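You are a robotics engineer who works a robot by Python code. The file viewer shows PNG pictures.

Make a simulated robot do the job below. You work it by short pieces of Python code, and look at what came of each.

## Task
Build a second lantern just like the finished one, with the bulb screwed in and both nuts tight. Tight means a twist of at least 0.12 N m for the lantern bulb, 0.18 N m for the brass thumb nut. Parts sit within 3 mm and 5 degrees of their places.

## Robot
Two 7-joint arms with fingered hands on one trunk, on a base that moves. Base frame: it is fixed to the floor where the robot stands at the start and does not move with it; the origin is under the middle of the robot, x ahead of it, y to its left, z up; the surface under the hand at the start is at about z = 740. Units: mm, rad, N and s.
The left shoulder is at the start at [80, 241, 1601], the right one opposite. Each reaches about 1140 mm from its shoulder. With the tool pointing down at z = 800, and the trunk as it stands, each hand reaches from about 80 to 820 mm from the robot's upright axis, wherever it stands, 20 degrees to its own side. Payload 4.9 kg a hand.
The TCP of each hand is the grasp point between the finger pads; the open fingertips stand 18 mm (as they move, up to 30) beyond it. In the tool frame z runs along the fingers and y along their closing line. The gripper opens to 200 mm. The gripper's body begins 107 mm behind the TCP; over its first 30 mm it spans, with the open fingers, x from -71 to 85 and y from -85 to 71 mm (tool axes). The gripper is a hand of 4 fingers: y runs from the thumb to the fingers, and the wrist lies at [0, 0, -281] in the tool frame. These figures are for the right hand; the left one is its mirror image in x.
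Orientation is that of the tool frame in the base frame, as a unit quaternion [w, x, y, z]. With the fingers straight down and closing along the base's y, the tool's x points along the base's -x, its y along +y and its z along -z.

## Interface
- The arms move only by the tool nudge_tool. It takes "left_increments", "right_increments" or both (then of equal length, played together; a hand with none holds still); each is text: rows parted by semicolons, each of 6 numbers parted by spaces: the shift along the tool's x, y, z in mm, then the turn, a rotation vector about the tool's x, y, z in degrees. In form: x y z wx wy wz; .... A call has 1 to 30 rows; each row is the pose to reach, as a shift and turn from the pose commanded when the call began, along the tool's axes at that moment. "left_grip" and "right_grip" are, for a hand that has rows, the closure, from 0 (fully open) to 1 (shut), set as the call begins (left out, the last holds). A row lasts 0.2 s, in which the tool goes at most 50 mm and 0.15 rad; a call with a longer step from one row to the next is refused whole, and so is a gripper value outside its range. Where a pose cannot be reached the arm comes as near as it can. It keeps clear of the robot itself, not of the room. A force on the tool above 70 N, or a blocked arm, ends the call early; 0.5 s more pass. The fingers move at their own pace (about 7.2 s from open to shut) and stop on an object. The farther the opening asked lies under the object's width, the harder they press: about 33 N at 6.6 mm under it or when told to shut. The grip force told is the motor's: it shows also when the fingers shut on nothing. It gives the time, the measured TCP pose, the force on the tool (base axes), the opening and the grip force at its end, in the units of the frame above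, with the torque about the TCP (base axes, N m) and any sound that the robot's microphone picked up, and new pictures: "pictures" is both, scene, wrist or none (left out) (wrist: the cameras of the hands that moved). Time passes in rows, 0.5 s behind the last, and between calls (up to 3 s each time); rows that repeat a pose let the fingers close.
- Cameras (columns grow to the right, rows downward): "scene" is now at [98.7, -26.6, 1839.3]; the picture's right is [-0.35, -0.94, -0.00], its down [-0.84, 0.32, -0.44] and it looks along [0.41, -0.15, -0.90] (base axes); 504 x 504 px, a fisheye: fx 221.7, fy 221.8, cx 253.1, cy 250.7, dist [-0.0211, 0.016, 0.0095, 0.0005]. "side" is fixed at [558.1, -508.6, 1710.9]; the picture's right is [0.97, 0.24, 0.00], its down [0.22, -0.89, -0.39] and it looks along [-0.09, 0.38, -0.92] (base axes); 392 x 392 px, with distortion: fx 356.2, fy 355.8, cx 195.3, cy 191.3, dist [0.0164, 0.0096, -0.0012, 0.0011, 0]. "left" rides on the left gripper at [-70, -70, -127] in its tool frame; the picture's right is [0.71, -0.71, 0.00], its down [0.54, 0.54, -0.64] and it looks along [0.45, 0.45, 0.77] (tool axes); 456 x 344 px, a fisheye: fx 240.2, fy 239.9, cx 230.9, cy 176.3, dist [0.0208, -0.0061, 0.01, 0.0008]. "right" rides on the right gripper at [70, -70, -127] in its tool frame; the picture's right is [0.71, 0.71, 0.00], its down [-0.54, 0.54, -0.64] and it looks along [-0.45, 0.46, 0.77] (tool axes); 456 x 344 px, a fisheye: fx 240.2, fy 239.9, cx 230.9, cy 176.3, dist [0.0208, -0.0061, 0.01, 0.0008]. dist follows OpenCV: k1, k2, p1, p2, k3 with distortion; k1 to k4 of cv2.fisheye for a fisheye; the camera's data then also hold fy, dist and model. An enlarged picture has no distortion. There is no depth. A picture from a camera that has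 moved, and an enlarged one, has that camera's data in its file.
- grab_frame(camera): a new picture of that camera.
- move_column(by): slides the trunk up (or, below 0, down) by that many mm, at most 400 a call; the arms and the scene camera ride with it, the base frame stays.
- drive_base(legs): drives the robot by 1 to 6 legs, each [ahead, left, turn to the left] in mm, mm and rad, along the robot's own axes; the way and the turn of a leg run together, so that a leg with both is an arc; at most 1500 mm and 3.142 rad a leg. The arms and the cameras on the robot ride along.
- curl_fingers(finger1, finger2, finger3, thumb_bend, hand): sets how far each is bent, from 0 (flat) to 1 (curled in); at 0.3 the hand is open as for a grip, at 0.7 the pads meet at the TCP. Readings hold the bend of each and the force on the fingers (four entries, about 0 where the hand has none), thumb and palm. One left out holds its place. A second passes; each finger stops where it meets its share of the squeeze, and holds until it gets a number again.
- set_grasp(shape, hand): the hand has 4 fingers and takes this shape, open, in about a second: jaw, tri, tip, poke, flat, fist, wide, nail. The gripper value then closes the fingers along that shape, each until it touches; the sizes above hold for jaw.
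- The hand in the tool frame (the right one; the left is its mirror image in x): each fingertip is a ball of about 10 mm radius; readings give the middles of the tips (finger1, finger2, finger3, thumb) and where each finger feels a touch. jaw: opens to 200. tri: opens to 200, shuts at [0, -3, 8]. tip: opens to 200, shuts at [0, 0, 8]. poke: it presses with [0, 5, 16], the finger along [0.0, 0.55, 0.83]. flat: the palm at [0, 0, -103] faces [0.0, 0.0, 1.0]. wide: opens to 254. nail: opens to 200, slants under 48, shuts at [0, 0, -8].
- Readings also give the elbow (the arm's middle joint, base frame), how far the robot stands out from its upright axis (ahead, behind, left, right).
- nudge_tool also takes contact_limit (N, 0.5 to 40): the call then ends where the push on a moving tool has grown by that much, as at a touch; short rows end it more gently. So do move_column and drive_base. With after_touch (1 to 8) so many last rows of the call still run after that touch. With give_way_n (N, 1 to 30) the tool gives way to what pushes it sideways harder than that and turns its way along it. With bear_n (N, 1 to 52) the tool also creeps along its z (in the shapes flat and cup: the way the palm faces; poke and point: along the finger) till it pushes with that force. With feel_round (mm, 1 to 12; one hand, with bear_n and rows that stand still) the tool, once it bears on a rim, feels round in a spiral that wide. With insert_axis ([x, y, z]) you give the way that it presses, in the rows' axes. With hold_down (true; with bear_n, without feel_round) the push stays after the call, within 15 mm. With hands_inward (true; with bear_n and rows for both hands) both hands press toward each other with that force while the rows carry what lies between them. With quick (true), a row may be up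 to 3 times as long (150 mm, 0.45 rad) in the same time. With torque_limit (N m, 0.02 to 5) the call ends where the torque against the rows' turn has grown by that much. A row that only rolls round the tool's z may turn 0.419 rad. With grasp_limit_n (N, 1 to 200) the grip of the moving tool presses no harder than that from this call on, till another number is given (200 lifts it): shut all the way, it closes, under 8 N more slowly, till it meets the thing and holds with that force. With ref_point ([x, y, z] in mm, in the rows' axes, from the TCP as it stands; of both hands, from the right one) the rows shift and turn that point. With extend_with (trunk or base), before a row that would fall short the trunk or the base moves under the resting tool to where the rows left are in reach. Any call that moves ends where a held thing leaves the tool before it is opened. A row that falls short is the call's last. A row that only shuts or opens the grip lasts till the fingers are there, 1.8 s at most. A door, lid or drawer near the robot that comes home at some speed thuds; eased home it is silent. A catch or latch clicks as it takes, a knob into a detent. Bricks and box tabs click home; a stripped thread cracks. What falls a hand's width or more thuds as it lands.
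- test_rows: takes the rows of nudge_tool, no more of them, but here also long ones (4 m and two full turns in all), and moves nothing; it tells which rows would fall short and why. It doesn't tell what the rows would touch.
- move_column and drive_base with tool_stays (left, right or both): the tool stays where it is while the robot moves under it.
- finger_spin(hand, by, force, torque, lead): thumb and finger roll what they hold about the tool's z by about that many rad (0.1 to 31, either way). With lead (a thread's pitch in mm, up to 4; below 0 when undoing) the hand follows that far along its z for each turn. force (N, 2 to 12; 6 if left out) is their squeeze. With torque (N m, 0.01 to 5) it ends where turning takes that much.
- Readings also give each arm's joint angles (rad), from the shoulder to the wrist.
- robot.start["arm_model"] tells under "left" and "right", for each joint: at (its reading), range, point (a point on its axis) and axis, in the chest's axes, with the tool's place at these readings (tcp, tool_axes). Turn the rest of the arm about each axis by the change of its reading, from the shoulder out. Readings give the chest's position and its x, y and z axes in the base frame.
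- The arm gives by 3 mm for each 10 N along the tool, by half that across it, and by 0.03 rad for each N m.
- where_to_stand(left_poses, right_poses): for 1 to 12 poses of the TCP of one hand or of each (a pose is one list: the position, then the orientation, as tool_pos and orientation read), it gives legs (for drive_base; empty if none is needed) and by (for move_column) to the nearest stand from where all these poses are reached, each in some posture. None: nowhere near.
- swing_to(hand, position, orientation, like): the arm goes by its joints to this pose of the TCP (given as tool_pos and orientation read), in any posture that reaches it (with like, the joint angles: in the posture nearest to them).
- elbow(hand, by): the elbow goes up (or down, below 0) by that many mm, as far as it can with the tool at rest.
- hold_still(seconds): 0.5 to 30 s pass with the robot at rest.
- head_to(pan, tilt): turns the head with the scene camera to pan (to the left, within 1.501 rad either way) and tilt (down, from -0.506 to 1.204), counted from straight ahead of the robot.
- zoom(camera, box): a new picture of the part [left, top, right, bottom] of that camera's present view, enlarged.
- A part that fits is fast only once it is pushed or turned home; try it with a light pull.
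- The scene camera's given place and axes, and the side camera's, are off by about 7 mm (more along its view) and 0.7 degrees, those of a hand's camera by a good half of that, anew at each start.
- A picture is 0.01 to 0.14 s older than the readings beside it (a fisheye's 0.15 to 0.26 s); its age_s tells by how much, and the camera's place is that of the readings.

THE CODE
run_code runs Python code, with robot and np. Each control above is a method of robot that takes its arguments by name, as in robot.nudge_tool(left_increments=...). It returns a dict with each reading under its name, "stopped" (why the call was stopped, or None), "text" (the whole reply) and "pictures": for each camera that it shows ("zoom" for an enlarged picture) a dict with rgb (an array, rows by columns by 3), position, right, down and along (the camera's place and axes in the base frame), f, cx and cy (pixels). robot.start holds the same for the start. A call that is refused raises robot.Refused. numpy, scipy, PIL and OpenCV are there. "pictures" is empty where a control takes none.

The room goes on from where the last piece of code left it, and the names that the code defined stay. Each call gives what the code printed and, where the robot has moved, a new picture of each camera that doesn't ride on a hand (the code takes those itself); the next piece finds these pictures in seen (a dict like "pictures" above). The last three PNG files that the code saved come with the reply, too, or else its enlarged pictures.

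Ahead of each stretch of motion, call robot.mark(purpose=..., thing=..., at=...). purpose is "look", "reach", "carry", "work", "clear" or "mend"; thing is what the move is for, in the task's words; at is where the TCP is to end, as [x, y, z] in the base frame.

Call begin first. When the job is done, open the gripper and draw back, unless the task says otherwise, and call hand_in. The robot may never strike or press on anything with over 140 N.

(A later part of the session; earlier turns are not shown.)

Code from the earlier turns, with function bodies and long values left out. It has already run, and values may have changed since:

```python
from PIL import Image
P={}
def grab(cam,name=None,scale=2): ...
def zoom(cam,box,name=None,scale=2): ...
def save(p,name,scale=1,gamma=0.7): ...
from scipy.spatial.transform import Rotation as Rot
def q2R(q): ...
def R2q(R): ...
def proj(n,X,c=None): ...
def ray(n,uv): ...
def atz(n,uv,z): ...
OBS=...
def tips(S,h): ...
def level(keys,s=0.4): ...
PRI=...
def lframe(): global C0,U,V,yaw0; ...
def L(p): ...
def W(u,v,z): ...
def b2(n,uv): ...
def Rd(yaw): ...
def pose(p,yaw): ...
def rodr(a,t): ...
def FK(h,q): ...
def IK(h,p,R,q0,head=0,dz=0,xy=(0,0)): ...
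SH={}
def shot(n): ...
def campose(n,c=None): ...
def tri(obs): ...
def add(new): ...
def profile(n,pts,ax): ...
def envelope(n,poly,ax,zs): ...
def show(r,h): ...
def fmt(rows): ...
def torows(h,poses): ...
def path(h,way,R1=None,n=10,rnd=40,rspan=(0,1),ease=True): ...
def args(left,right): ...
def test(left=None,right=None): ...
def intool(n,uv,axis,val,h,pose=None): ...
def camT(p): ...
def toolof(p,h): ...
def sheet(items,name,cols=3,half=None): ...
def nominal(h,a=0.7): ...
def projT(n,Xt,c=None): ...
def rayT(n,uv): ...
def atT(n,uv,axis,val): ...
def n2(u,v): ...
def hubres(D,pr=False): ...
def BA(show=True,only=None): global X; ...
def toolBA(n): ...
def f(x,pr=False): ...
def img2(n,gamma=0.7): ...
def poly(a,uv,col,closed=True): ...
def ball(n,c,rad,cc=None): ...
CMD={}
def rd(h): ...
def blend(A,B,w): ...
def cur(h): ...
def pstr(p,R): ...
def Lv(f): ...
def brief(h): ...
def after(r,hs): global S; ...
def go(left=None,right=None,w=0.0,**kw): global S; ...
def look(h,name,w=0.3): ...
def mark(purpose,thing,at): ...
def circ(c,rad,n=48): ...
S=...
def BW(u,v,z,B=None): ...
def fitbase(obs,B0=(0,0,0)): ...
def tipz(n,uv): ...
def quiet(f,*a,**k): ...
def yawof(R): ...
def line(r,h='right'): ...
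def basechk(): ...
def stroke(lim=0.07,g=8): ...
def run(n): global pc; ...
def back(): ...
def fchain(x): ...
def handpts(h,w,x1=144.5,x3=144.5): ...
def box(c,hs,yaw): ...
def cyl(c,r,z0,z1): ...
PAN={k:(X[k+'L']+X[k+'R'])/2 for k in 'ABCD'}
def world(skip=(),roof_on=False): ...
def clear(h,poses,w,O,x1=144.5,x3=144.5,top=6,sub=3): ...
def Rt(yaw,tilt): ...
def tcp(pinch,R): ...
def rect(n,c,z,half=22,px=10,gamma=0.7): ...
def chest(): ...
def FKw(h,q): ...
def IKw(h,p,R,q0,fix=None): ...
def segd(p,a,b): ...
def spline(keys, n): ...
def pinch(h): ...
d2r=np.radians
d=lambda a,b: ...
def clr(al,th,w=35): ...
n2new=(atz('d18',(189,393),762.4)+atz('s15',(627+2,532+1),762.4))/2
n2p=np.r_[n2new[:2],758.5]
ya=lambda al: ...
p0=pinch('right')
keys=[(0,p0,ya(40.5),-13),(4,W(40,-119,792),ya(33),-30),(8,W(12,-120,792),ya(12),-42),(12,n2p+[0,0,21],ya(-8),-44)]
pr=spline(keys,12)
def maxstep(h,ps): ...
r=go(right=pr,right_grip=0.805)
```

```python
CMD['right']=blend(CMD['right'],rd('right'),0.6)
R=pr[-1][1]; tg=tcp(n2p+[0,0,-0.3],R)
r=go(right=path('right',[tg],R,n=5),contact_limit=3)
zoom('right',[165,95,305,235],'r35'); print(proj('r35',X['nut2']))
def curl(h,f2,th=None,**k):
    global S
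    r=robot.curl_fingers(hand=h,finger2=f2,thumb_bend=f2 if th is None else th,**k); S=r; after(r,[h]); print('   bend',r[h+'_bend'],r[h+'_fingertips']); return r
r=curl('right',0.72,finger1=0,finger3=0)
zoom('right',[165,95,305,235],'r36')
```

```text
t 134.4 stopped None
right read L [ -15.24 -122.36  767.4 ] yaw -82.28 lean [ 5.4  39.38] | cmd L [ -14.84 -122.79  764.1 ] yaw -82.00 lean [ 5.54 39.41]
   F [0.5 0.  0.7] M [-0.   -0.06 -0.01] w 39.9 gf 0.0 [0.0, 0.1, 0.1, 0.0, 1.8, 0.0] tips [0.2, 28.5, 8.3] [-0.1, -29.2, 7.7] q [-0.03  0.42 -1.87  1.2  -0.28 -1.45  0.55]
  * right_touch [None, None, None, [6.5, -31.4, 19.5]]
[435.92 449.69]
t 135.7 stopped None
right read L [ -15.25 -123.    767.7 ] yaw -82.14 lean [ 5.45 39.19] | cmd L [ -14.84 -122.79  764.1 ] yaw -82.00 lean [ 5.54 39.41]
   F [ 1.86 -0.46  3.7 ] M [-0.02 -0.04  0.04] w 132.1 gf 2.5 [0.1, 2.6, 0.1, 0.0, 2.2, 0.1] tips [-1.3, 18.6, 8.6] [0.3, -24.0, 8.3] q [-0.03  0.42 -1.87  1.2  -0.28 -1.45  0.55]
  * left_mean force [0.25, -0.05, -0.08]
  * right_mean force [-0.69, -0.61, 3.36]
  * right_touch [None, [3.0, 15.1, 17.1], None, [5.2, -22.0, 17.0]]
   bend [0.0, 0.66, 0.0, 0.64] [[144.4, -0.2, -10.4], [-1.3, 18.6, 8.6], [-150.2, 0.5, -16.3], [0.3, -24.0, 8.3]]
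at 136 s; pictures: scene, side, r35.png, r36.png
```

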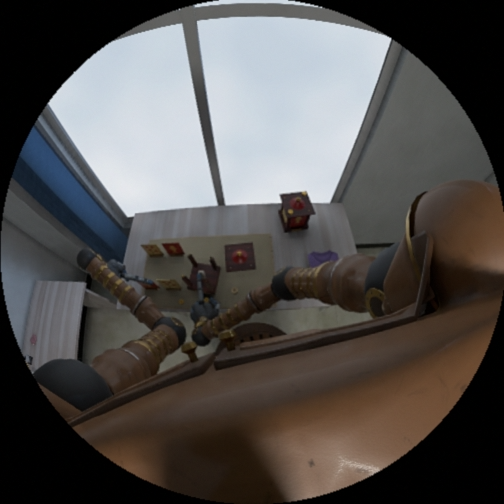

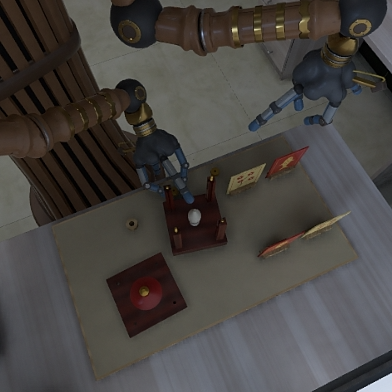

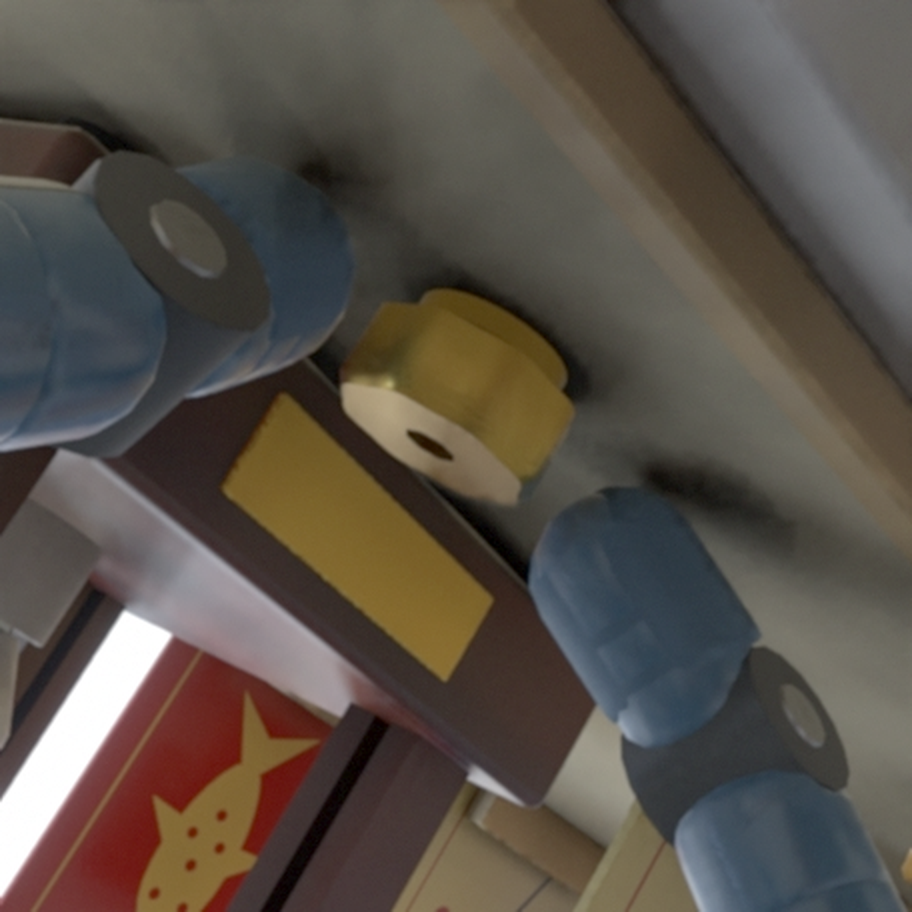

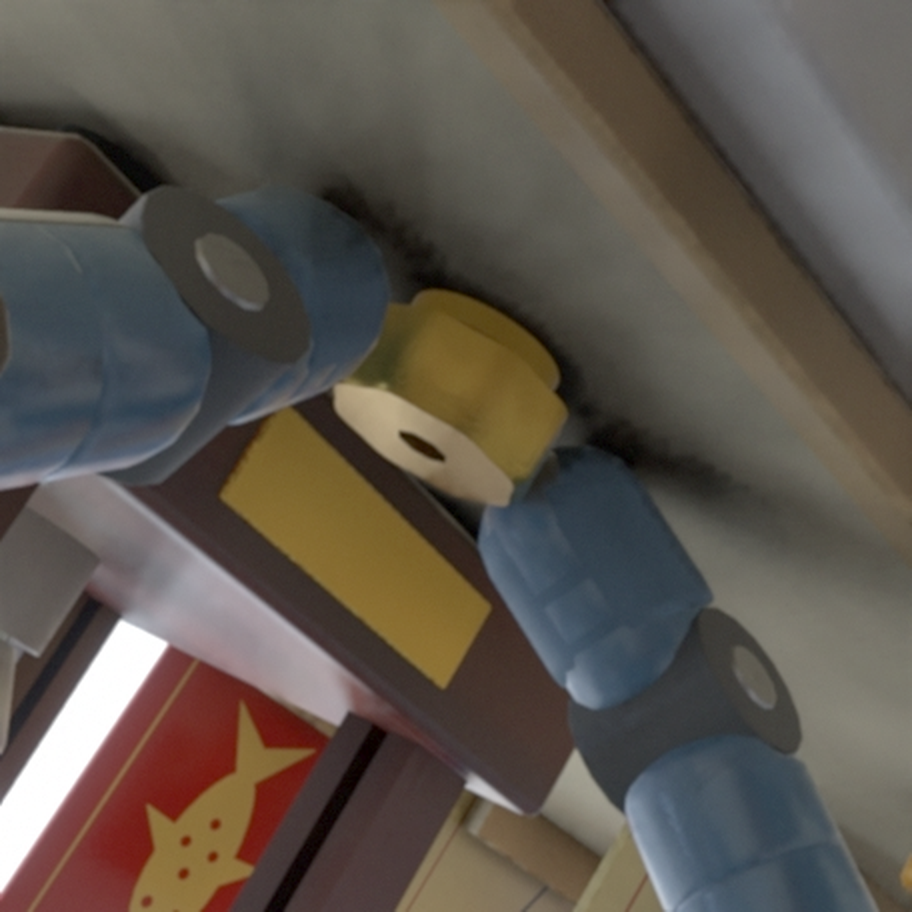

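```python
p,R=cur('right')
print(clear('right',[(p+[0,0,3],R)],25,world(('nut2',)),116,116))
mark('reach','brass thumb nut',p+[0,0,2])
r=go(right=[(p+[0,0,0.8],R),(p+[0,0,1.3]-R[:,1]*0.8,R),(p+[0,0,1.5]-R[:,1]*1.2,R)],right_grip=0.92,grasp_limit_n=10)
zoom('right',[165,95,305,235],'r37'); print(pstr(*toolof(P['r37'],'right')),S['right_fingertips'],S['right_shape'])
```

```text
[('table', (3.7, 'f22', 0.0)), ('bulb', (9.3, 'f32', 0.0)), ('postNR', (13.7, 'f31', 0.0)), ('bulbtip', (18.4, 'f32', 0.0)), ('base', (18.5, 'th2', 0.0)), ('studNR', (43.6, 'f30', 0.0))]
t 137.0 stopped None
right read L [ -15.81 -125.56  767.3 ] yaw -82.12 lean [ 5.5  39.25] | cmd L [ -16.02 -122.62  765.6 ] yaw -82.00 lean [ 5.54 39.41]
   F [-0.08  0.44 -0.2 ] M [-0.01 -0.01 -0.02] w 21.4 gf 7.0 [0.1, 5.4, 0.1, 0.1, 5.6, 0.1] tips [-1.2, 16.2, 8.4] [0.4, -23.1, 7.8] q [-0.02  0.42 -1.88  1.21 -0.28 -1.45  0.55]
  * right_touch [None, [-1.2, 9.1, 8.7], None, [0.8, -15.1, 5.9]]
L [ -15.76 -122.94  765.76] yaw -82.25 lean [ 5.31 39.18] [[124.2, 0.3, 3.6], [-1.2, 16.2, 8.4], [-127.1, 0.3, 1.2], [0.4, -23.1, 7.8]] tip
at 137 s; pictures: scene, side, r37.png
```

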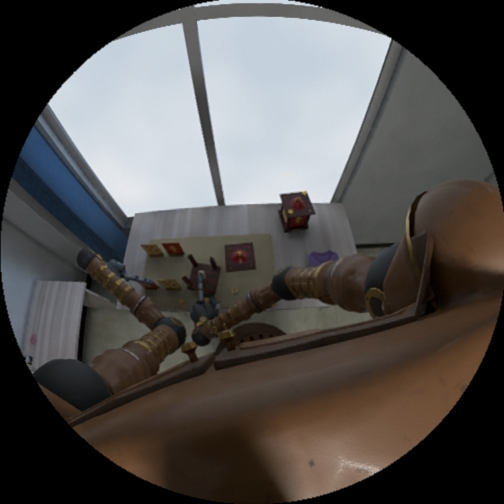

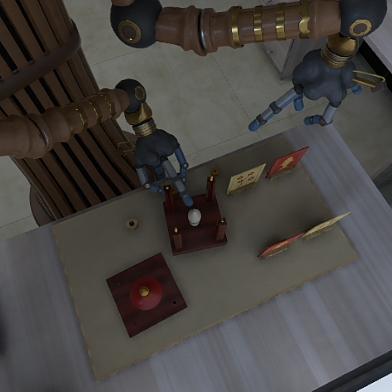

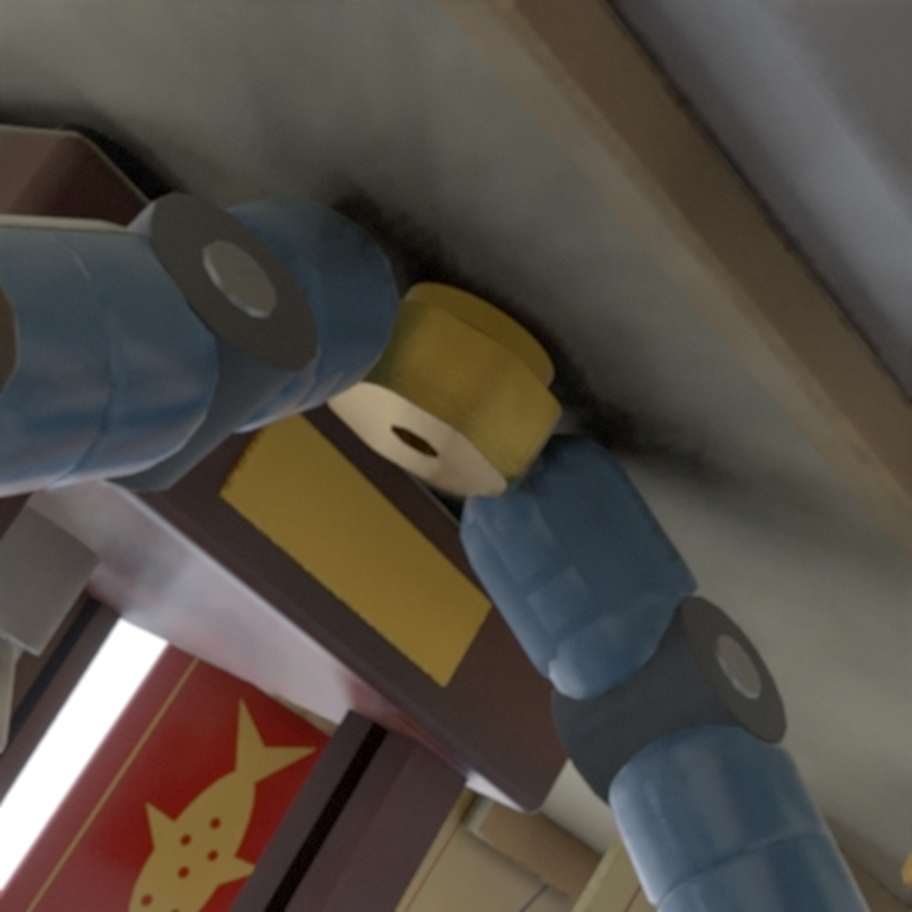

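```python
p0=pinch('right'); z0=p0[2]; print(L(p0))
keys=[(0,p0,ya(-8),-44),(2,p0+[0,0,14],ya(-8),-44),(5,W(-16,-121,z0+92),ya(-4),-44),(8,W(-65,-124,z0+104),ya(14),-44),(11,W(-135,-120,z0+92),ya(33),-44),(14,W(-152,-118,z0+22),ya(35),-44),(16,W(-152,-118,z0+4),ya(35),-44)]
pr=spline(keys,16); print(maxstep('right',pr))
cl=clear('right',pr[1:],25,world(('nut2',)),116,116); print(cl)
print(clear('right',[pr[-1]],40,world(('nut2',))))
t=robot.test_rows(**args(None,pr))['text']; print(t)
```

```text
[ -15.23 -116.98  759.7 ]
(np.float64(33.697132410112886), np.float64(0.13108646467848342))
[('table', (6.2, 'f22', 14.0)), ('bulb', (10.4, 'f32', 0.0)), ('postNR', (12.0, 'f31', 1.3)), ('bulbtip', (17.8, 'f32', 0.0)), ('ring', (17.9, 'f22', 14.0)), ('base', (18.1, 'th2', 0.0))]
[('table', (6.2, 'f22', 0.0)), ('ring', (18.8, 'f22', 0.0)), ('base', (19.4, 'f20', 0.0)), ('postNR', (26.0, 'f20', 0.0)), ('studNR', (74.4, 'palm', 0.0)), ('bulb', (99.9, 'f20', 0.0))]
every row is in reach
right fingertips at the last pose, as now bent (base frame): [[295.0, -127.0, 682.0], [316.0, -219.0, 766.0], [303.0, -305.0, 859.0], [276.0, -220.0, 765.0]]
at 137 s; pictures: scene, side
```

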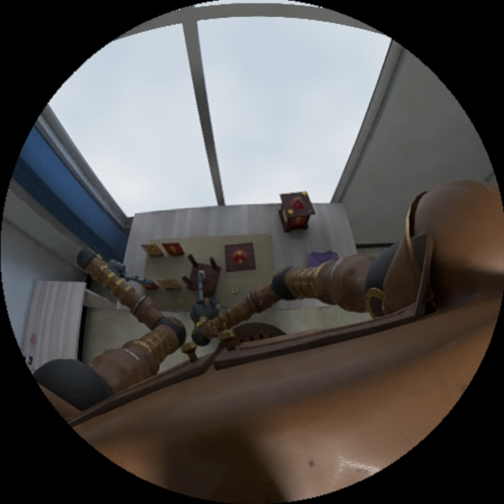

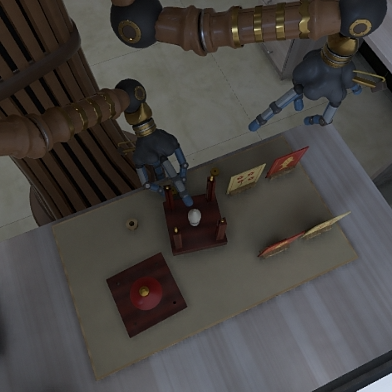

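```python
keys=[(0,p0,ya(-8),-44),(2,p0+[0,0,12],ya(-8),-44),(5,W(-16,-122,z0+92),ya(-4),-44),(8,W(-65,-125,z0+104),ya(13),-44),(11,W(-135,-123,z0+92),ya(29),-44),(14,W(-152,-122,z0+22),ya(30),-44),(17,W(-152,-122,z0+1.5),ya(30),-44)]
pr=spline(keys,17)
cl=clear('right',pr[1:-1],25,world(('nut2',)),116,116); print(cl)
t=robot.test_rows(**args(None,pr))['text']; print(t[:100])
assert t.startswith('every')
mark('carry','brass thumb nut',pr[-1][0])
r=go(right=pr,right_grip=0.95,grasp_limit_n=8)
look('right','r38'); zoom('right',[165,95,305,235],'r39')
```

```text
[('table', (6.7, 'f22', 14.0)), ('bulb', (9.9, 'f32', 0.0)), ('postNR', (12.1, 'f31', 1.3)), ('bulbtip', (17.8, 'f32', 0.0)), ('base', (18.1, 'th2', 0.0)), ('studNR', (20.4, 'f31', 1.7))]
every row is in reach
right fingertips at the last pose, as now bent (base frame): [[285.0, -125.0, 
t 140.9 stopped None
right read L [-148.82 -127.01  768.  ] yaw -120.01 lean [-20.04  34.63] | cmd L [-149.15 -126.93  767.1 ] yaw -120.00 lean [-19.9   34.47]
   F [-0.32  0.26  0.4 ] M [-0.01  0.02 -0.02] w 21.3 gf 8.4 [0.0, 6.5, 0.0, 0.1, 6.6, 0.1] tips [-1.2, 16.2, 8.4] [-0.1, -22.2, 8.2] q [ 0.25  0.24 -1.81  1.23 -0.3  -1.74  0.81]
  * right_touch [None, [-2.0, 9.0, 9.7], None, [0.0, -14.9, 6.9]]
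right cam L [-149.9  -126.66  767.72] yaw -120.05 lean [-20.04  34.49]
at 141 s; pictures: scene, side, r38.png, r39.png
```

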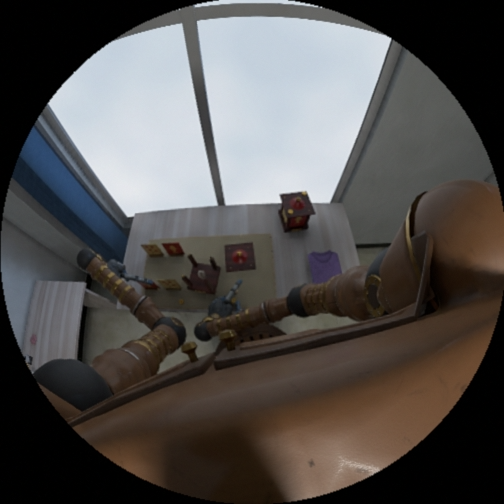

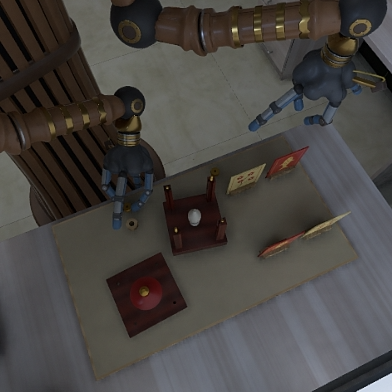

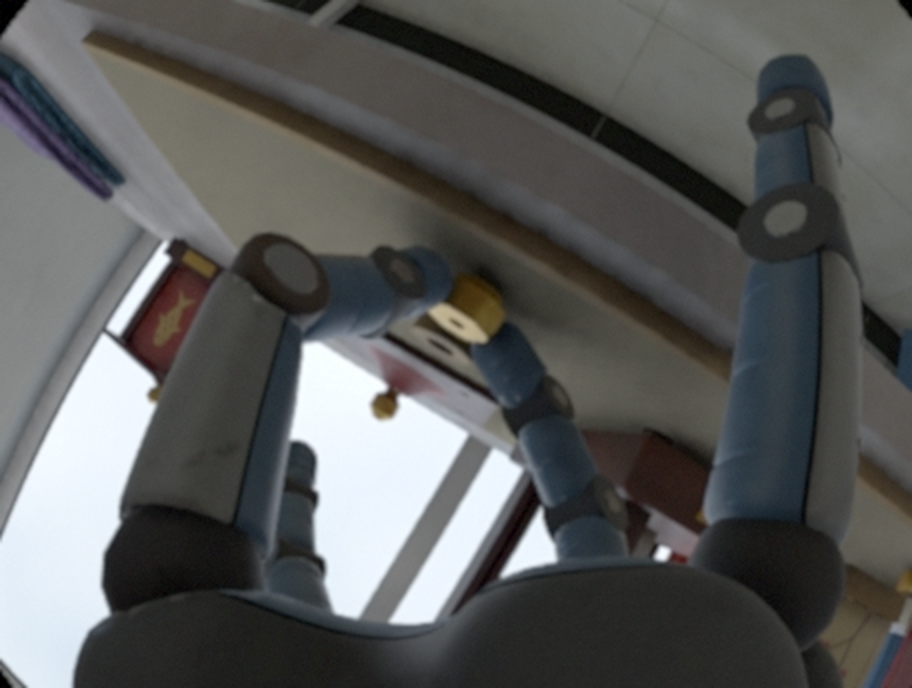

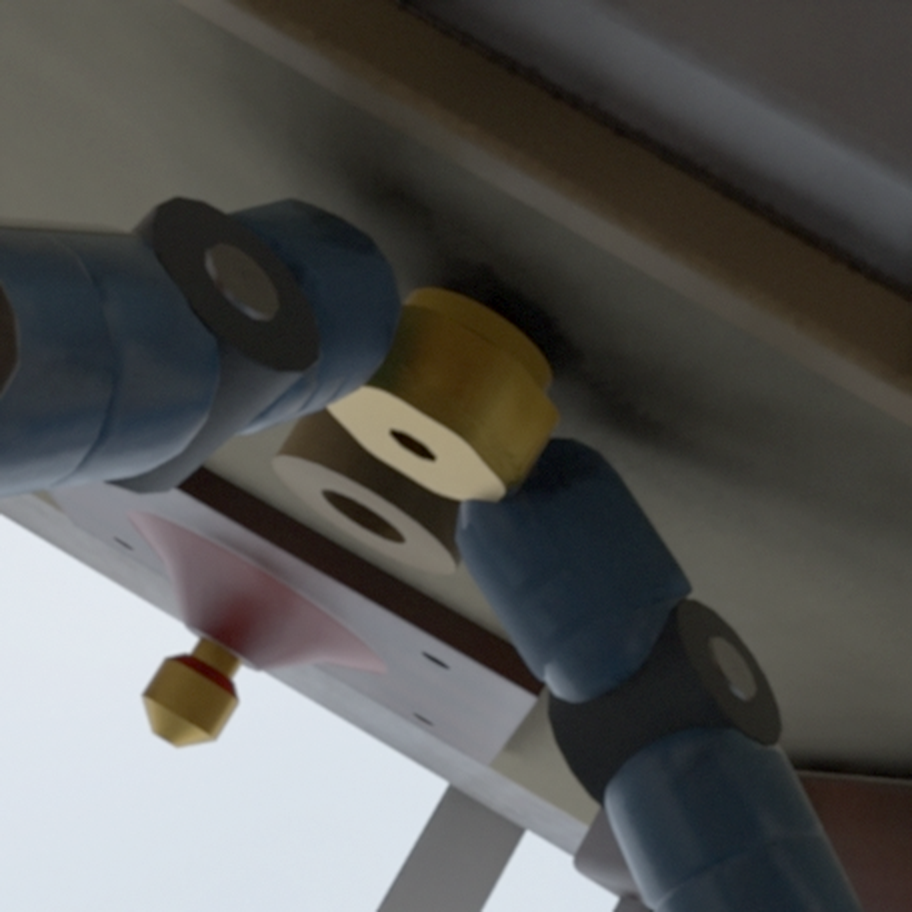

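```python
zoom('right',[170,175,220,225],'r40')
p,R=cur('right')
r=go(right=[(p-[0,0,1.0],R),(p-[0,0,1.6],R)])
p0=pinch('right')
keys=[(0,p0,ya(30),-44),(2,p0+[0,0,1],ya(30),-44),(3,p0+[0,0,5],ya(30),-44),(6,p0+[0,0,70],ya(32),-36),(11,W(-250,-40,950),ya(42),-12),(16,W(-320,40,1000),ya(50),0)]
pr=spline(keys,16); print(maxstep('right',pr),clear('right',pr[3:],40,world(('nut2',))))
RB=Rt(yaw0,3)
pl=path('left',[PAN['B']+[0,0,75],tcp(PAN['B']+[0,0,22],RB)],RB,n=12); pl=[cur('left')]*4+pl
t=robot.test_rows(**args(pl,pr))['text']; print(t[:100]); assert t.startswith('every')
mark('clear','brass thumb nut',pr[-1][0])
r=go(pl,pr,right_grip=0.79)
look('left','l17'); zoom('left',[110,50,350,290],'l18'); look('right','r41')
print(proj('l18',X['BL']),proj('l18',X['BR']))
```

```text
t 141.8 stopped None
right read L [-148.19 -127.66  767.3 ] yaw -119.93 lean [-19.94  34.54] | cmd L [-149.38 -126.85  765.69] yaw -120.02 lean [-19.94  34.47]
   F [-0.22 -0.04 -0.8 ] M [-0.02 -0.01 -0.02] w 21.3 gf 7.9 [0.0, 6.6, 0.1, 0.1, 6.5, 0.0] tips [-0.3, 17.5, 8.0] [-0.1, -22.2, 8.2] q [ 0.24  0.24 -1.8   1.22 -0.3  -1.73  0.81]
  * right_touch [None, [-1.9, 10.2, 8.8], None, [1.0, -14.2, 7.1]]
(np.float64(42.63934993711655), np.float64(0.1045822091213851)) [('table', (21.8, 'f22', 0.0)), ('ring', (27.2, 'f22', 0.0)), ('postNR', (29.5, 'f20', 2.7)), ('base', (36.2, 'f21', 0.0)), ('studNR', (40.3, 'f20', 3.0)), ('postFR', (101.6, 'f20', 4.7))]
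every row is in reach
left fingertips at the last pose, as now bent (base frame): [[816.0, 88.0, 914
t 146.9 stopped None
left read L [299.63 -48.7  908.  ] yaw -0.10 lean [-3.08 -0.2 ] | cmd L [300.54 -46.91 908.36] yaw 0.00 lean [-3. -0.]
   F [ 0.36 -0.48 -0.4 ] M [-0.02  0.02  0.01] w 23.3 gf 0.1 [0.1, 0.0, 0.0, 0.0, 0.0, 0.1] tips [0.1, 20.6, 8.6] [0.8, -22.0, 8.4] q [-0.53  0.28  1.07  1.57 -0.21 -1.74  2.27]
right read L [-321.29   40.57 1011.6 ] yaw -140.35 lean [0. 0.] | cmd L [-320.    40.  1008.2] yaw -140.00 lean [-0.  0.]
   F [0.  0.  0.2] M [0.   0.01 0.  ] w 43.4 gf 0.0 [0.1, 0.0, 0.0, 0.0, 0.0, 0.0] tips [0.0, 31.0, 8.2] [0.2, -31.3, 7.4] q [ 1.33  0.79 -1.98  2.12  0.71 -1.7   0.53]
left cam L [299.45 -47.96 907.71] yaw -0.11 lean [-2.99 -0.15]
right cam L [-319.41   41.67 1010.96] yaw -140.26 lean [ 0.19 -0.12]
[291.06 221.14] [595.93 470.  ]
at 147 s; pictures: scene, side, l17.png, l18.png, r41.png
```

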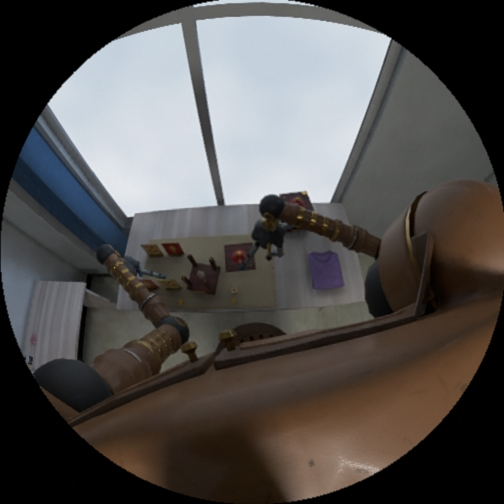

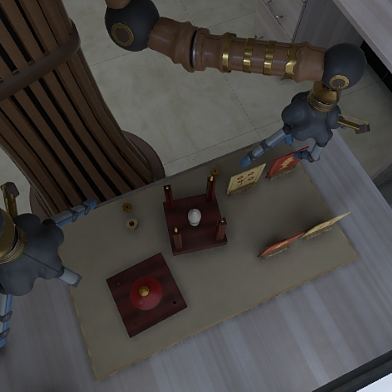

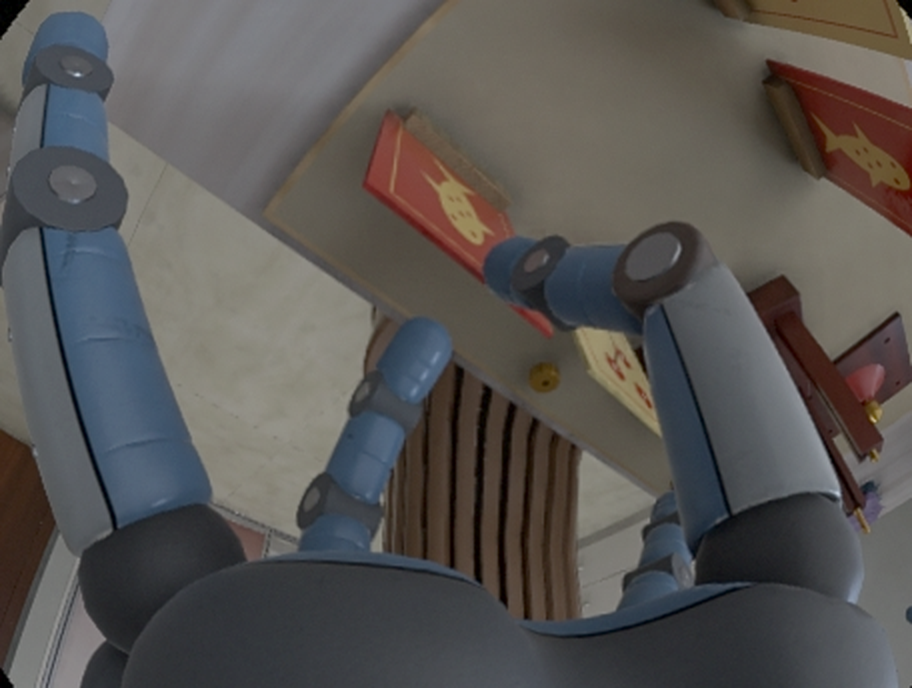

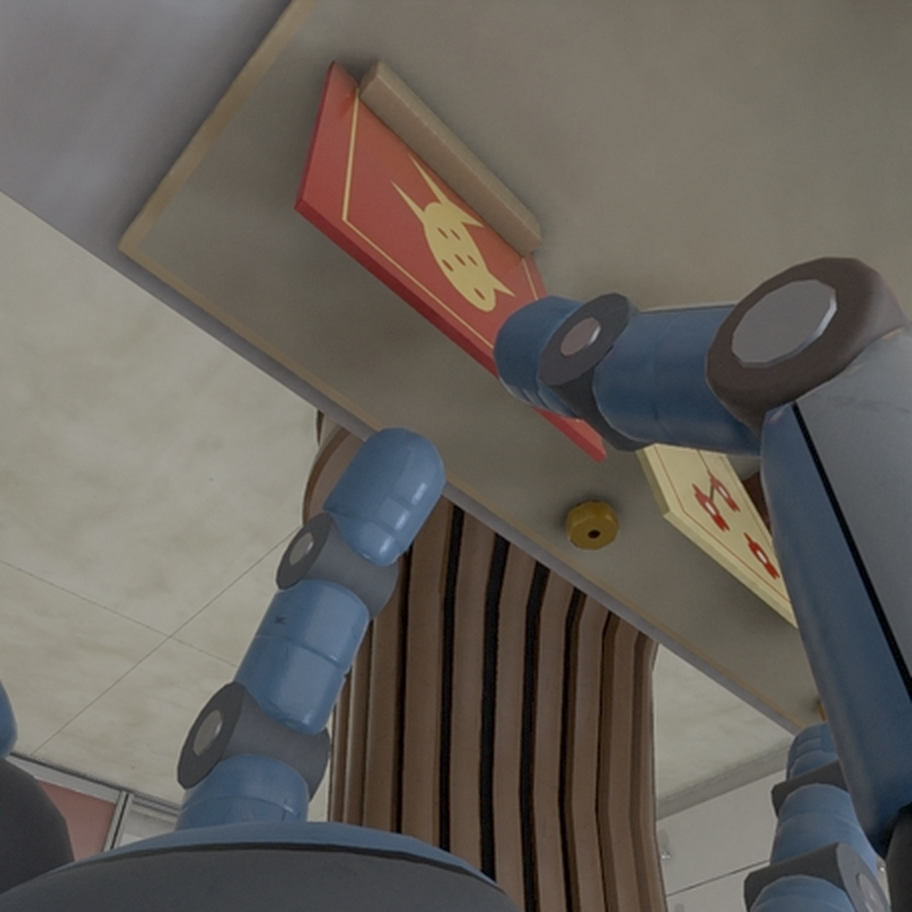

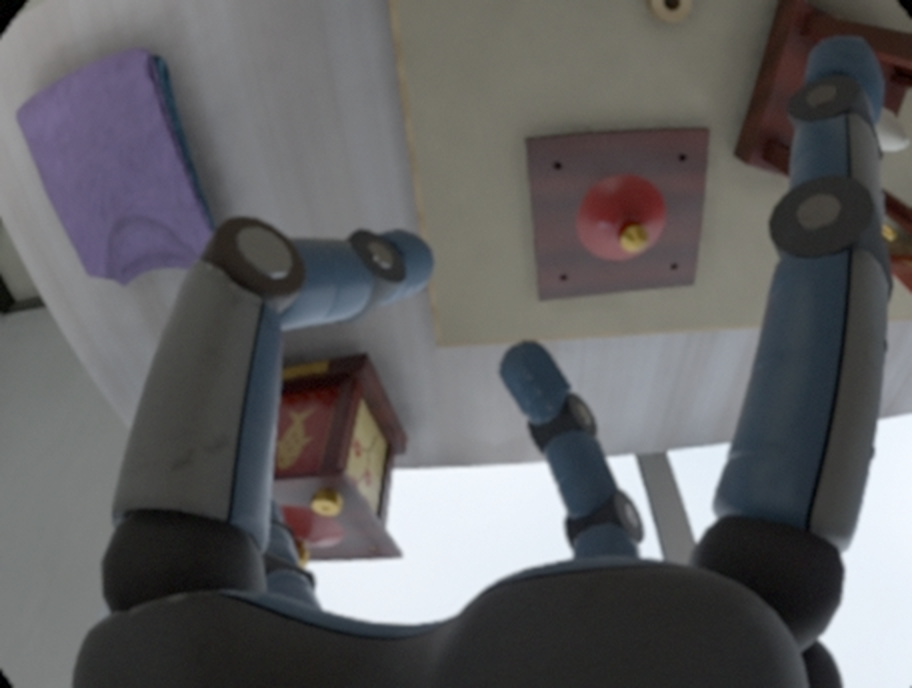

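```python
OBS['nut2old']=OBS.pop('nut2'); X.pop('nut2'); PRI[3]=level(['nut1','nut2old'])
add({'BL':{'l18':(297.5,205)},'BR':{'l18':(603,459)},'AL':{'l18':(666,514)},'nut1':{'l18':(594,533),'r29':(669,307),'r21':(781,50)},'mNL':{'l18':(117,247),'l16':(362,161)},'hNL':{'r41':(682,157),'r39':(436,660)},'hFL':{'r41':(674,266),'r39':(423,719),'l17':(886,339)},'hNR':{'r41':(557,165),'r39':(124,543)},'hFR':{'r41':(563,277)}})
for k in 'AL AR BL BR CL CR DL DR'.split():
    for n in('s2','d1','r2'):
        if n in OBS[k]: OBS[k][n]=OBS[k][n][:2]+(2,)
BA(only=['BL','BR','AL','nut1','mNL','hNL'])
for k in('NL','FL','FR','NR','sock','AL','AR','BL','BR','CL','CR','DL','DR','nut1','knob'): print(k,L(X[k]))
print(pstr(*toolBA('l18')),SH[shot('l18')][:3])
```

```text
BL {'l18': array([-6.44, 16.14])}
BR {'l18': array([-7.07, 11.  ])}
AL {'l18': array([-6.46,  9.62])}
nut1 {'l18': array([2.02, 1.34]), 'r29': array([ 3.82, -1.98]), 'r21': array([1.6 , 0.04])}
mNL {'l18': array([1.92, 0.09]), 'l16': array([ 0.84, -0.73])}
hNL {'r41': array([-2.27, -0.91]), 'r39': array([-2.76,  0.2 ])}
hFL {'r41': array([-2.21, -0.41]), 'r39': array([-0.74,  0.21]), 'l17': array([2.38, 2.03])}
hNR {'r41': array([-2.33, -0.72]), 'r39': array([ -79.84, -108.44])}
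hFR {'r41': array([-1.9 , -0.55])}
rms 4.286873383122099
scene [-0.18 -8.38 -4.07] [-0.31 -0.44  0.1 ]
side [3.64 3.44 0.56] [-0.27  0.22  0.26]
left [-1.92  1.58  2.42] [-0.2   0.03  0.32]
right [-1.26  1.19 -2.97] [-0.1  -0.22 -0.54]
BL [740.94  28.04 878.66] {'s2': [-0.2, -0.4], 'd1': [0.8, -0.8], 'r2': [-1.5, 1.1], 'l2': [-0.3, -0.1], 'l5': [0.3, 0.0], 'l12': [1.0, -0.8], 'l18': [-0.7, 1.7]}
BR [662.2  -32.81 878.98] {'s2': [-0.3, -0.2], 'd1': [2.7, 1.7], 'r2': [3.3, -2.0], 'l2': [0.8, 0.1], 'l5': [-1.0, -2.0], 'l18': [-1.2, 0.9]}
AL [637.95 -50.72 878.84] {'s2': [-0.4, -0.7], 'd1': [0.2, -0.1], 'l2': [0.1, -1.5], 'l5': [0.7, 0.2], 'l18': [-1.1, 0.6]}
nut1 [510.59 -49.95 763.52] {'s1': [0.6, 0.1], 'd0': [0.2, 1.2], 'l1': [0.3, 1.1], 'l2': [0.2, 0.5], 'l5': [0.4, -0.3], 'l8': [-0.8, 0.2], 'r11': [0.5, 0.1], 'l12': [0.3, 0.6], 's12': [0.2, 0.7], 'l18': [3.8, -2.6], 'r29': [0.8, -0.3], 'r21': [0.5, 0.2]}
mNL [688.78 128.4  748.91] {'d1': [-3.1, -1.3], 'l2': [-1.0, -2.3], 'l5': [1.0, 0.1], 'l12': [-2.6, 1.2], 'l18': [2.0, -5.5], 'l16': [0.5, -0.2]}
hNL [ 418.45 -353.96  757.5 ] {'s3': [0.1, 0.5], 'd2': [-0.3, 0.4], 's9': [0.8, 0.3], 'r4': [0.3, -1.2], 'l10': [-0.9, -0.5], 'r14': [0.2, 0.3], 'r16': [0.7, 0.5], 's12': [0.6, 0.3], 'r41': [-0.7, -0.3], 'r39': [0.3, 1.3]}
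NL [ 55.06 -54.54 935.37]
FL [ 54.91  55.58 920.57]
FR [-54.99  55.54 935.87]
NR [-54.92 -54.35 919.88]
sock [ -0.38   0.59 803.08]
AL [219.93 -46.34 878.84]
AR [119.87 -46.72 878.96]
BL [349.59 -46.28 878.66]
BR [250.08 -45.82 878.98]
CL [220.1  153.93 878.71]
CR [120.67 153.57 879.12]
DL [349.76 153.56 878.77]
DR [250.3  152.99 879.15]
nut1 [ 119.27 -124.37  763.52]
knob [-189.87  119.61  804.38]
L [298.4  -50.06 908.83] yaw -0.05 lean [-3.05 -0.03] [-1.05  2.54  0.66]
at 147 s; pictures: none, as the robot has not moved
```

```python
for k in OBS: OBS[k].pop('l18',None)
OBS['hFR']['r39']=OBS['hNR'].pop('r39')
BA(only=[])
for k in('NL','FL','FR','NR','sock','AL','AR','BL','BR','CL','CR','DL','DR','nut1','knob','mNL'): print(k,L(X[k]))
PAN={k:(X[k+'L']+X[k+'R'])/2 for k in 'ABCD'}
def soft(ps):
    a,b=ps[-2],ps[-1]; return ps[:-1]+[blend(a,b,0.93),b]
tg=tcp(PAN['B']-[0,0,10],RB)
print(clear('left',[(tg,RB)],23,world(('nut2',)) if 'nut2' in X else (X.update(nut2=W(-153,-122,762.4)) or world())))
mark('reach','red panel',tg)
r=go(left=soft(path('left',[tg],RB,n=4)),left_grip=0.91,grasp_limit_n=14)
look('left','l19'); zoom('left',[110,50,350,290],'l20'); print(proj('l20',X['BL']),proj('l20',X['BR']),proj('l20',X['AL']),proj('l20',X['nut1']),proj('l20',X['mNL']))
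```

```text
rms 0.5992444494956216
scene [ 0.22 -8.13 -3.8 ] [-0.33 -0.46  0.09]
side [3.53 3.32 1.29] [-0.27  0.2   0.22]
left [-1.43  1.27  2.94] [-0.23  0.    0.26]
right [-1.22  0.44 -2.23] [-0.11 -0.17 -0.56]
NL [ 54.9  -55.02 934.67]
FL [ 54.79  55.09 919.88]
FR [-55.12  55.13 935.09]
NR [-55.1  -54.78 919.16]
sock [ -0.46   0.09 802.3 ]
AL [219.79 -47.16 878.29]
AR [119.7  -47.22 878.42]
BL [349.35 -47.06 878.26]
BR [249.94 -46.7  878.49]
CL [220.04 153.31 878.14]
CR [120.68 152.93 878.5 ]
DL [349.64 152.88 878.25]
DR [250.23 152.34 878.6 ]
nut1 [ 119.13 -124.87  762.84]
knob [-189.93  119.23  803.42]
mNL [ 368.87 -157.96  748.26]
[('panA', (8.0, 'f32', 0.0)), ('panB', (9.5, 'th2', 0.0)), ('postNL', (72.0, 'f32', 0.0)), ('studNL', (80.9, 'f32', 0.0)), ('standB', (93.7, 'f22', 0.0)), ('table', (110.9, 'f22', 0.0))]
t 148.2 stopped None
left read L [299.62 -48.84 876.3 ] yaw -0.10 lean [-3.08 -0.2 ] | cmd L [300.08 -46.88 876.56] yaw -0.00 lean [-3. -0.]
   F [ 0.   0.  -0.2] M [ 0.03 -0.02  0.02] w 17.4 gf 0.1 [0.1, 0.1, 0.0, 0.0, 0.0, 0.0] tips [0.6, 18.1, 7.7] [-0.3, -17.8, 7.7] q [-0.52  0.28  1.07  1.5  -0.21 -1.67  2.28]
left cam L [299.75 -47.42 876.62] yaw -0.05 lean [-3.02 -0.13]
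[268.01 300.87] [616.44 558.76] [685.53 611.65] [605.94 582.14] [ 92.65 288.28]
at 148 s; pictures: scene, side, l19.png, l20.png
```

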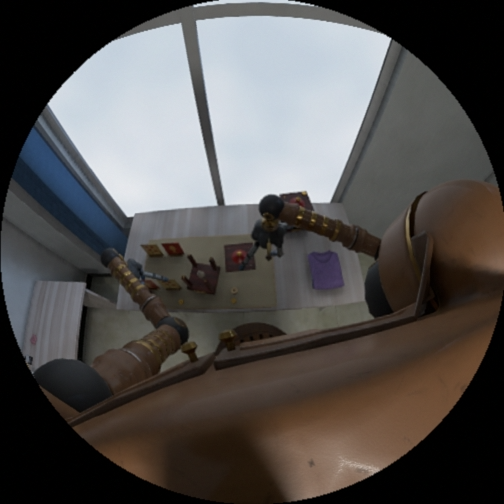

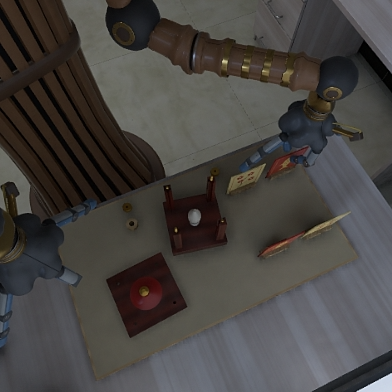

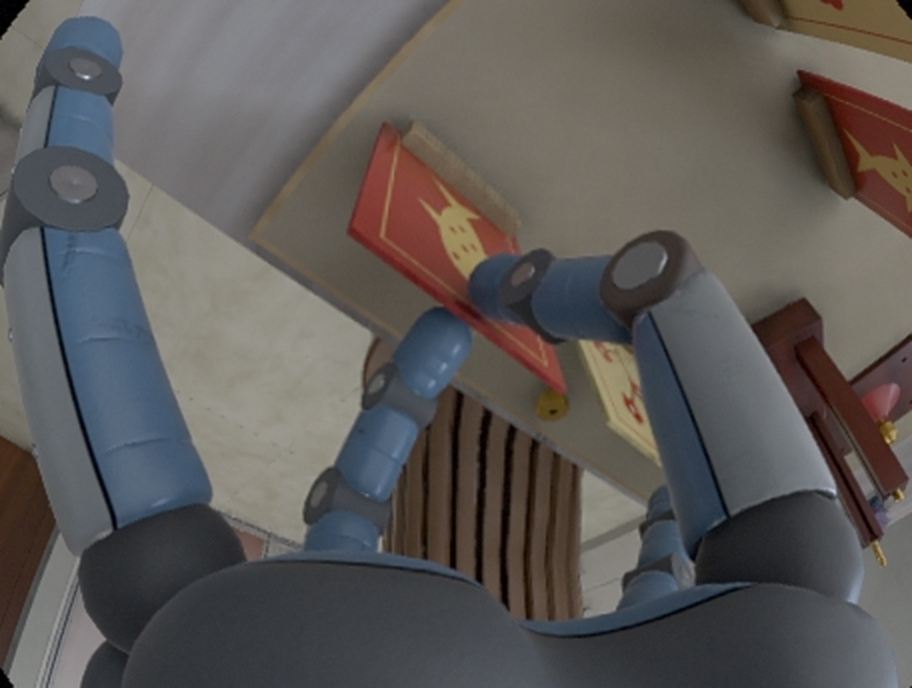

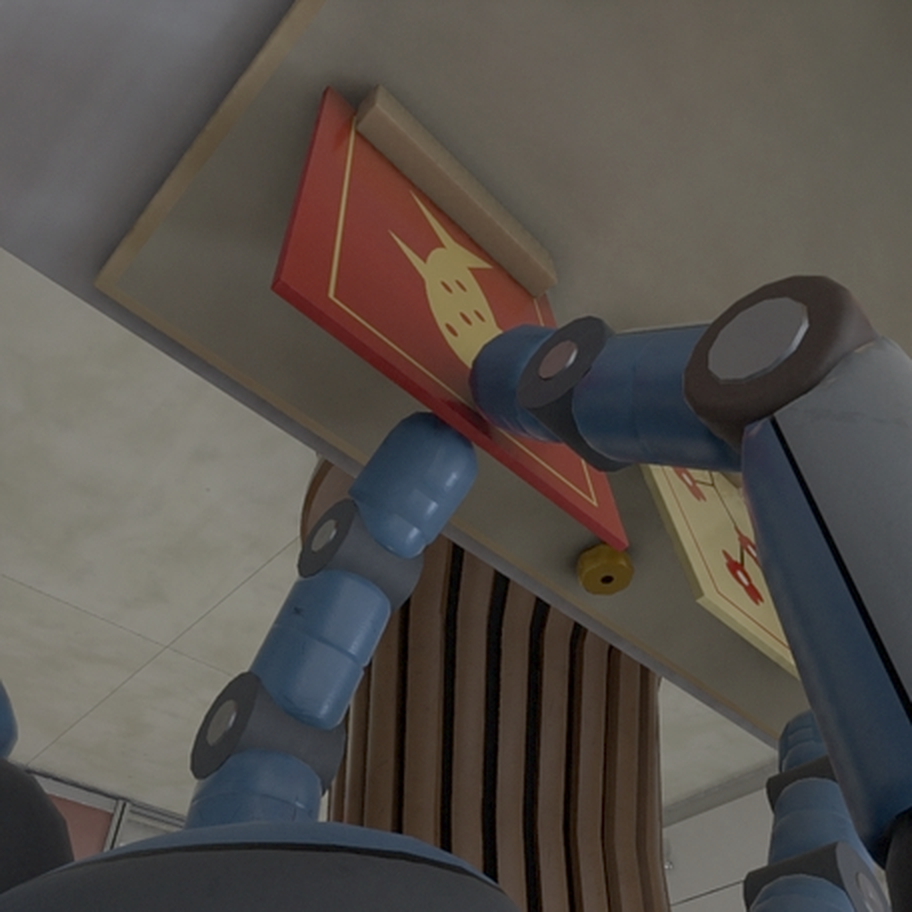

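```python
print(S['left_fingertips'])
add({'BL':{'l18':(297.5,205),'l20':(275,286)},'BR':{'l18':(603,459),'l20':(624,547)},'AL':{'l18':(666,514),'l20':(699,600)},'nut1':{'l18':(594,533),'l20':(607,579)},'mNL':{'l18':(117,247,2.5),'l20':(95,286,2.5)}})
BA(only=['BL','BR','AL','nut1','mNL'])
for k in('NL','FL','sock','AL','AR','BL','BR','nut1'): print(k,L(X[k]))
for sh in SH: print(sh[0],np.array(sh[1:]),SH[sh][:3],np.degrees(SH[sh][3:]))
p,R=toolBA('l20'); print(pstr(p,R),R.T@(X['BL']-p),R.T@(X['BR']-p))
zoom('left',[185,110,285,210],'l21')
a=img2('l21')
for y in(-18,18): poly(a,ball('l21',[0,y,8],10),(255,255,0))
Image.fromarray(a).save('a.png')
```

```text
[[-144.8, -0.3, -12.7], [0.6, 18.1, 7.7], [145.9, 0.3, -13.0], [-0.3, -17.8, 7.7]]
BL {'l18': array([-8.24, 15.87]), 'l20': array([-6.99, 14.87])}
BR {'l18': array([-9.03,  9.95]), 'l20': array([-7.56, 11.76])}
AL {'l18': array([-8.46,  8.55]), 'l20': array([-13.47,  11.65])}
nut1 {'l18': array([0.9 , 0.62]), 'l20': array([-1.06,  3.14])}
mNL {'l18': array([ 0.48, -0.05]), 'l20': array([-2.35,  2.28])}
rms 0.6963608407212737
scene [-0.95 -8.44 -3.9 ] [-0.34 -0.41  0.12]
side [4.19 3.36 1.17] [-0.28  0.19  0.29]
left [-2.47  1.19  3.23] [-0.2   0.03  0.36]
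right [-0.89  0.54 -2.03] [-0.08 -0.22 -0.54]
BL [741.21  28.49 877.44] {'s2': [-0.2, -0.2], 'd1': [0.8, -1.0], 'r2': [-1.7, 1.3], 'l2': [-0.4, 0.2], 'l5': [0.4, 0.4], 'l12': [0.9, -1.0], 'l18': [-0.7, 1.8], 'l20': [0.4, -0.2]}
BR [662.48 -32.4  877.66] {'s2': [-0.2, -0.0], 'd1': [2.7, 1.9], 'r2': [2.7, -2.0], 'l2': [0.6, -0.0], 'l5': [-1.0, -2.1], 'l18': [-1.4, 0.5], 'l20': [0.1, 0.7]}
AL [638.33 -50.58 877.62] {'s2': [0.2, -1.1], 'd1': [0.5, 0.5], 'l2': [0.5, -2.7], 'l5': [0.6, -0.6], 'l18': [-0.2, 0.1], 'l20': [-5.1, 1.6]}
nut1 [510.65 -49.42 762.35] {'s1': [0.6, 0.2], 'd0': [0.3, 1.0], 'l1': [0.2, 1.3], 'l2': [0.2, 0.7], 'l5': [0.5, -0.1], 'l8': [-0.8, 0.3], 'r11': [0.6, 0.2], 'l12': [0.2, 0.8], 's12': [0.3, 0.7], 'r29': [1.1, -0.6], 'r21': [0.5, -0.1], 'l18': [3.7, -2.5], 'l20': [2.0, -1.1]}
mNL [689.04 128.58 747.72] {'d1': [-3.0, -1.1], 'l2': [-0.7, -2.6], 'l5': [1.1, -0.1], 'l12': [-1.8, 1.2], 'l16': [0.6, -0.6], 'l18': [2.9, -5.7], 'l20': [0.1, -3.1]}
NL [ 55.44 -54.8  934.27]
FL [ 55.23  55.36 919.45]
sock [ -0.13   0.28 801.91]
AL [220.32 -46.22 877.62]
AR [120.25 -46.98 877.74]
BL [350.08 -46.48 877.44]
BR [250.54 -45.97 877.66]
nut1 [ 119.64 -124.75  762.35]
l [ 587.5 -438.6 1186.3] [ 0.59 -0.02  0.12] [-0.03 -0.07 -0.13]
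l [ 690.6 -243.  1186.8] [-0.15 -1.3   0.13] [-0.   -0.    0.02]
l [ 730.9  -26.6 1185.3] [-0.02 -0.87 -0.99] [ 0.01 -0.07 -0.  ]
r [ 324.4 -754.7 1190.2] [-0.07  0.23  0.04] [-0.03 -0.01 -0.01]
r [ 534.1 -623.4 1190.8] [-0.01 -0.03  0.14] [ 0.03 -0.02  0.02]
s [  85.9  -55.3 1839.3] [-0.12 -0.1  -0.11] [-0.01 -0.02  0.02]
s [  98.7  -26.6 1839.3] [-0.    0.03  0.09] [-0.01 -0.01  0.02]
l [ 799.   -15.4 1098.5] [0.49 0.06 0.08] [-0.04  0.03  0.06]
r [ 225.1 -250.  1066.4] [ 0.2  -0.32 -0.31] [ 0.02  0.06 -0.03]
r [ 224.1 -254.4  925.1] [-0.55  0.19 -0.27] [-0.02 -0.08  0.  ]
r [ 393.4 -205.7  993.8] [0.28 0.57 0.93] [-0.03  0.03  0.01]
s [  69.   -73.6 1839. ] [ 0.1  -0.08 -0.03] [ 0.01  0.02 -0.03]
l [ 803.2   49.7 1098.7] [ 0.25 -0.22 -0.04] [0.02 0.02 0.01]
l [ 803.6  -10.6 1030.7] [-0.92  1.93  0.42] [ 0.03  0.11 -0.02]
r [208.3 -83.2 810.3] [-0.34  0.11  0.04] [-0.02 -0.01 -0.  ]
r [ 210.3 -365.1 1138.2] [-0.64 -0.22  0.09] [ 0.02 -0.07 -0.03]
r [394.4  -0.  893. ] [ 0.79 -0.51 -0.35] [ 0.02  0.04 -0.01]
r [ 418.  -155.7  967.8] [ 0.26  0.03 -0.2 ] [0.01 0.02 0.01]
l [804.2 -10.7 999.6] [-0.63  1.47  0.18] [-0.01 -0.01  0.06]
L [299.37 -48.76 877.47] yaw -0.10 lean [-3.04 -0.12] [-50.65  -2.19  -2.67] [48.76 -2.87  2.39]
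at 148 s; pictures: l21.png, a.png
```

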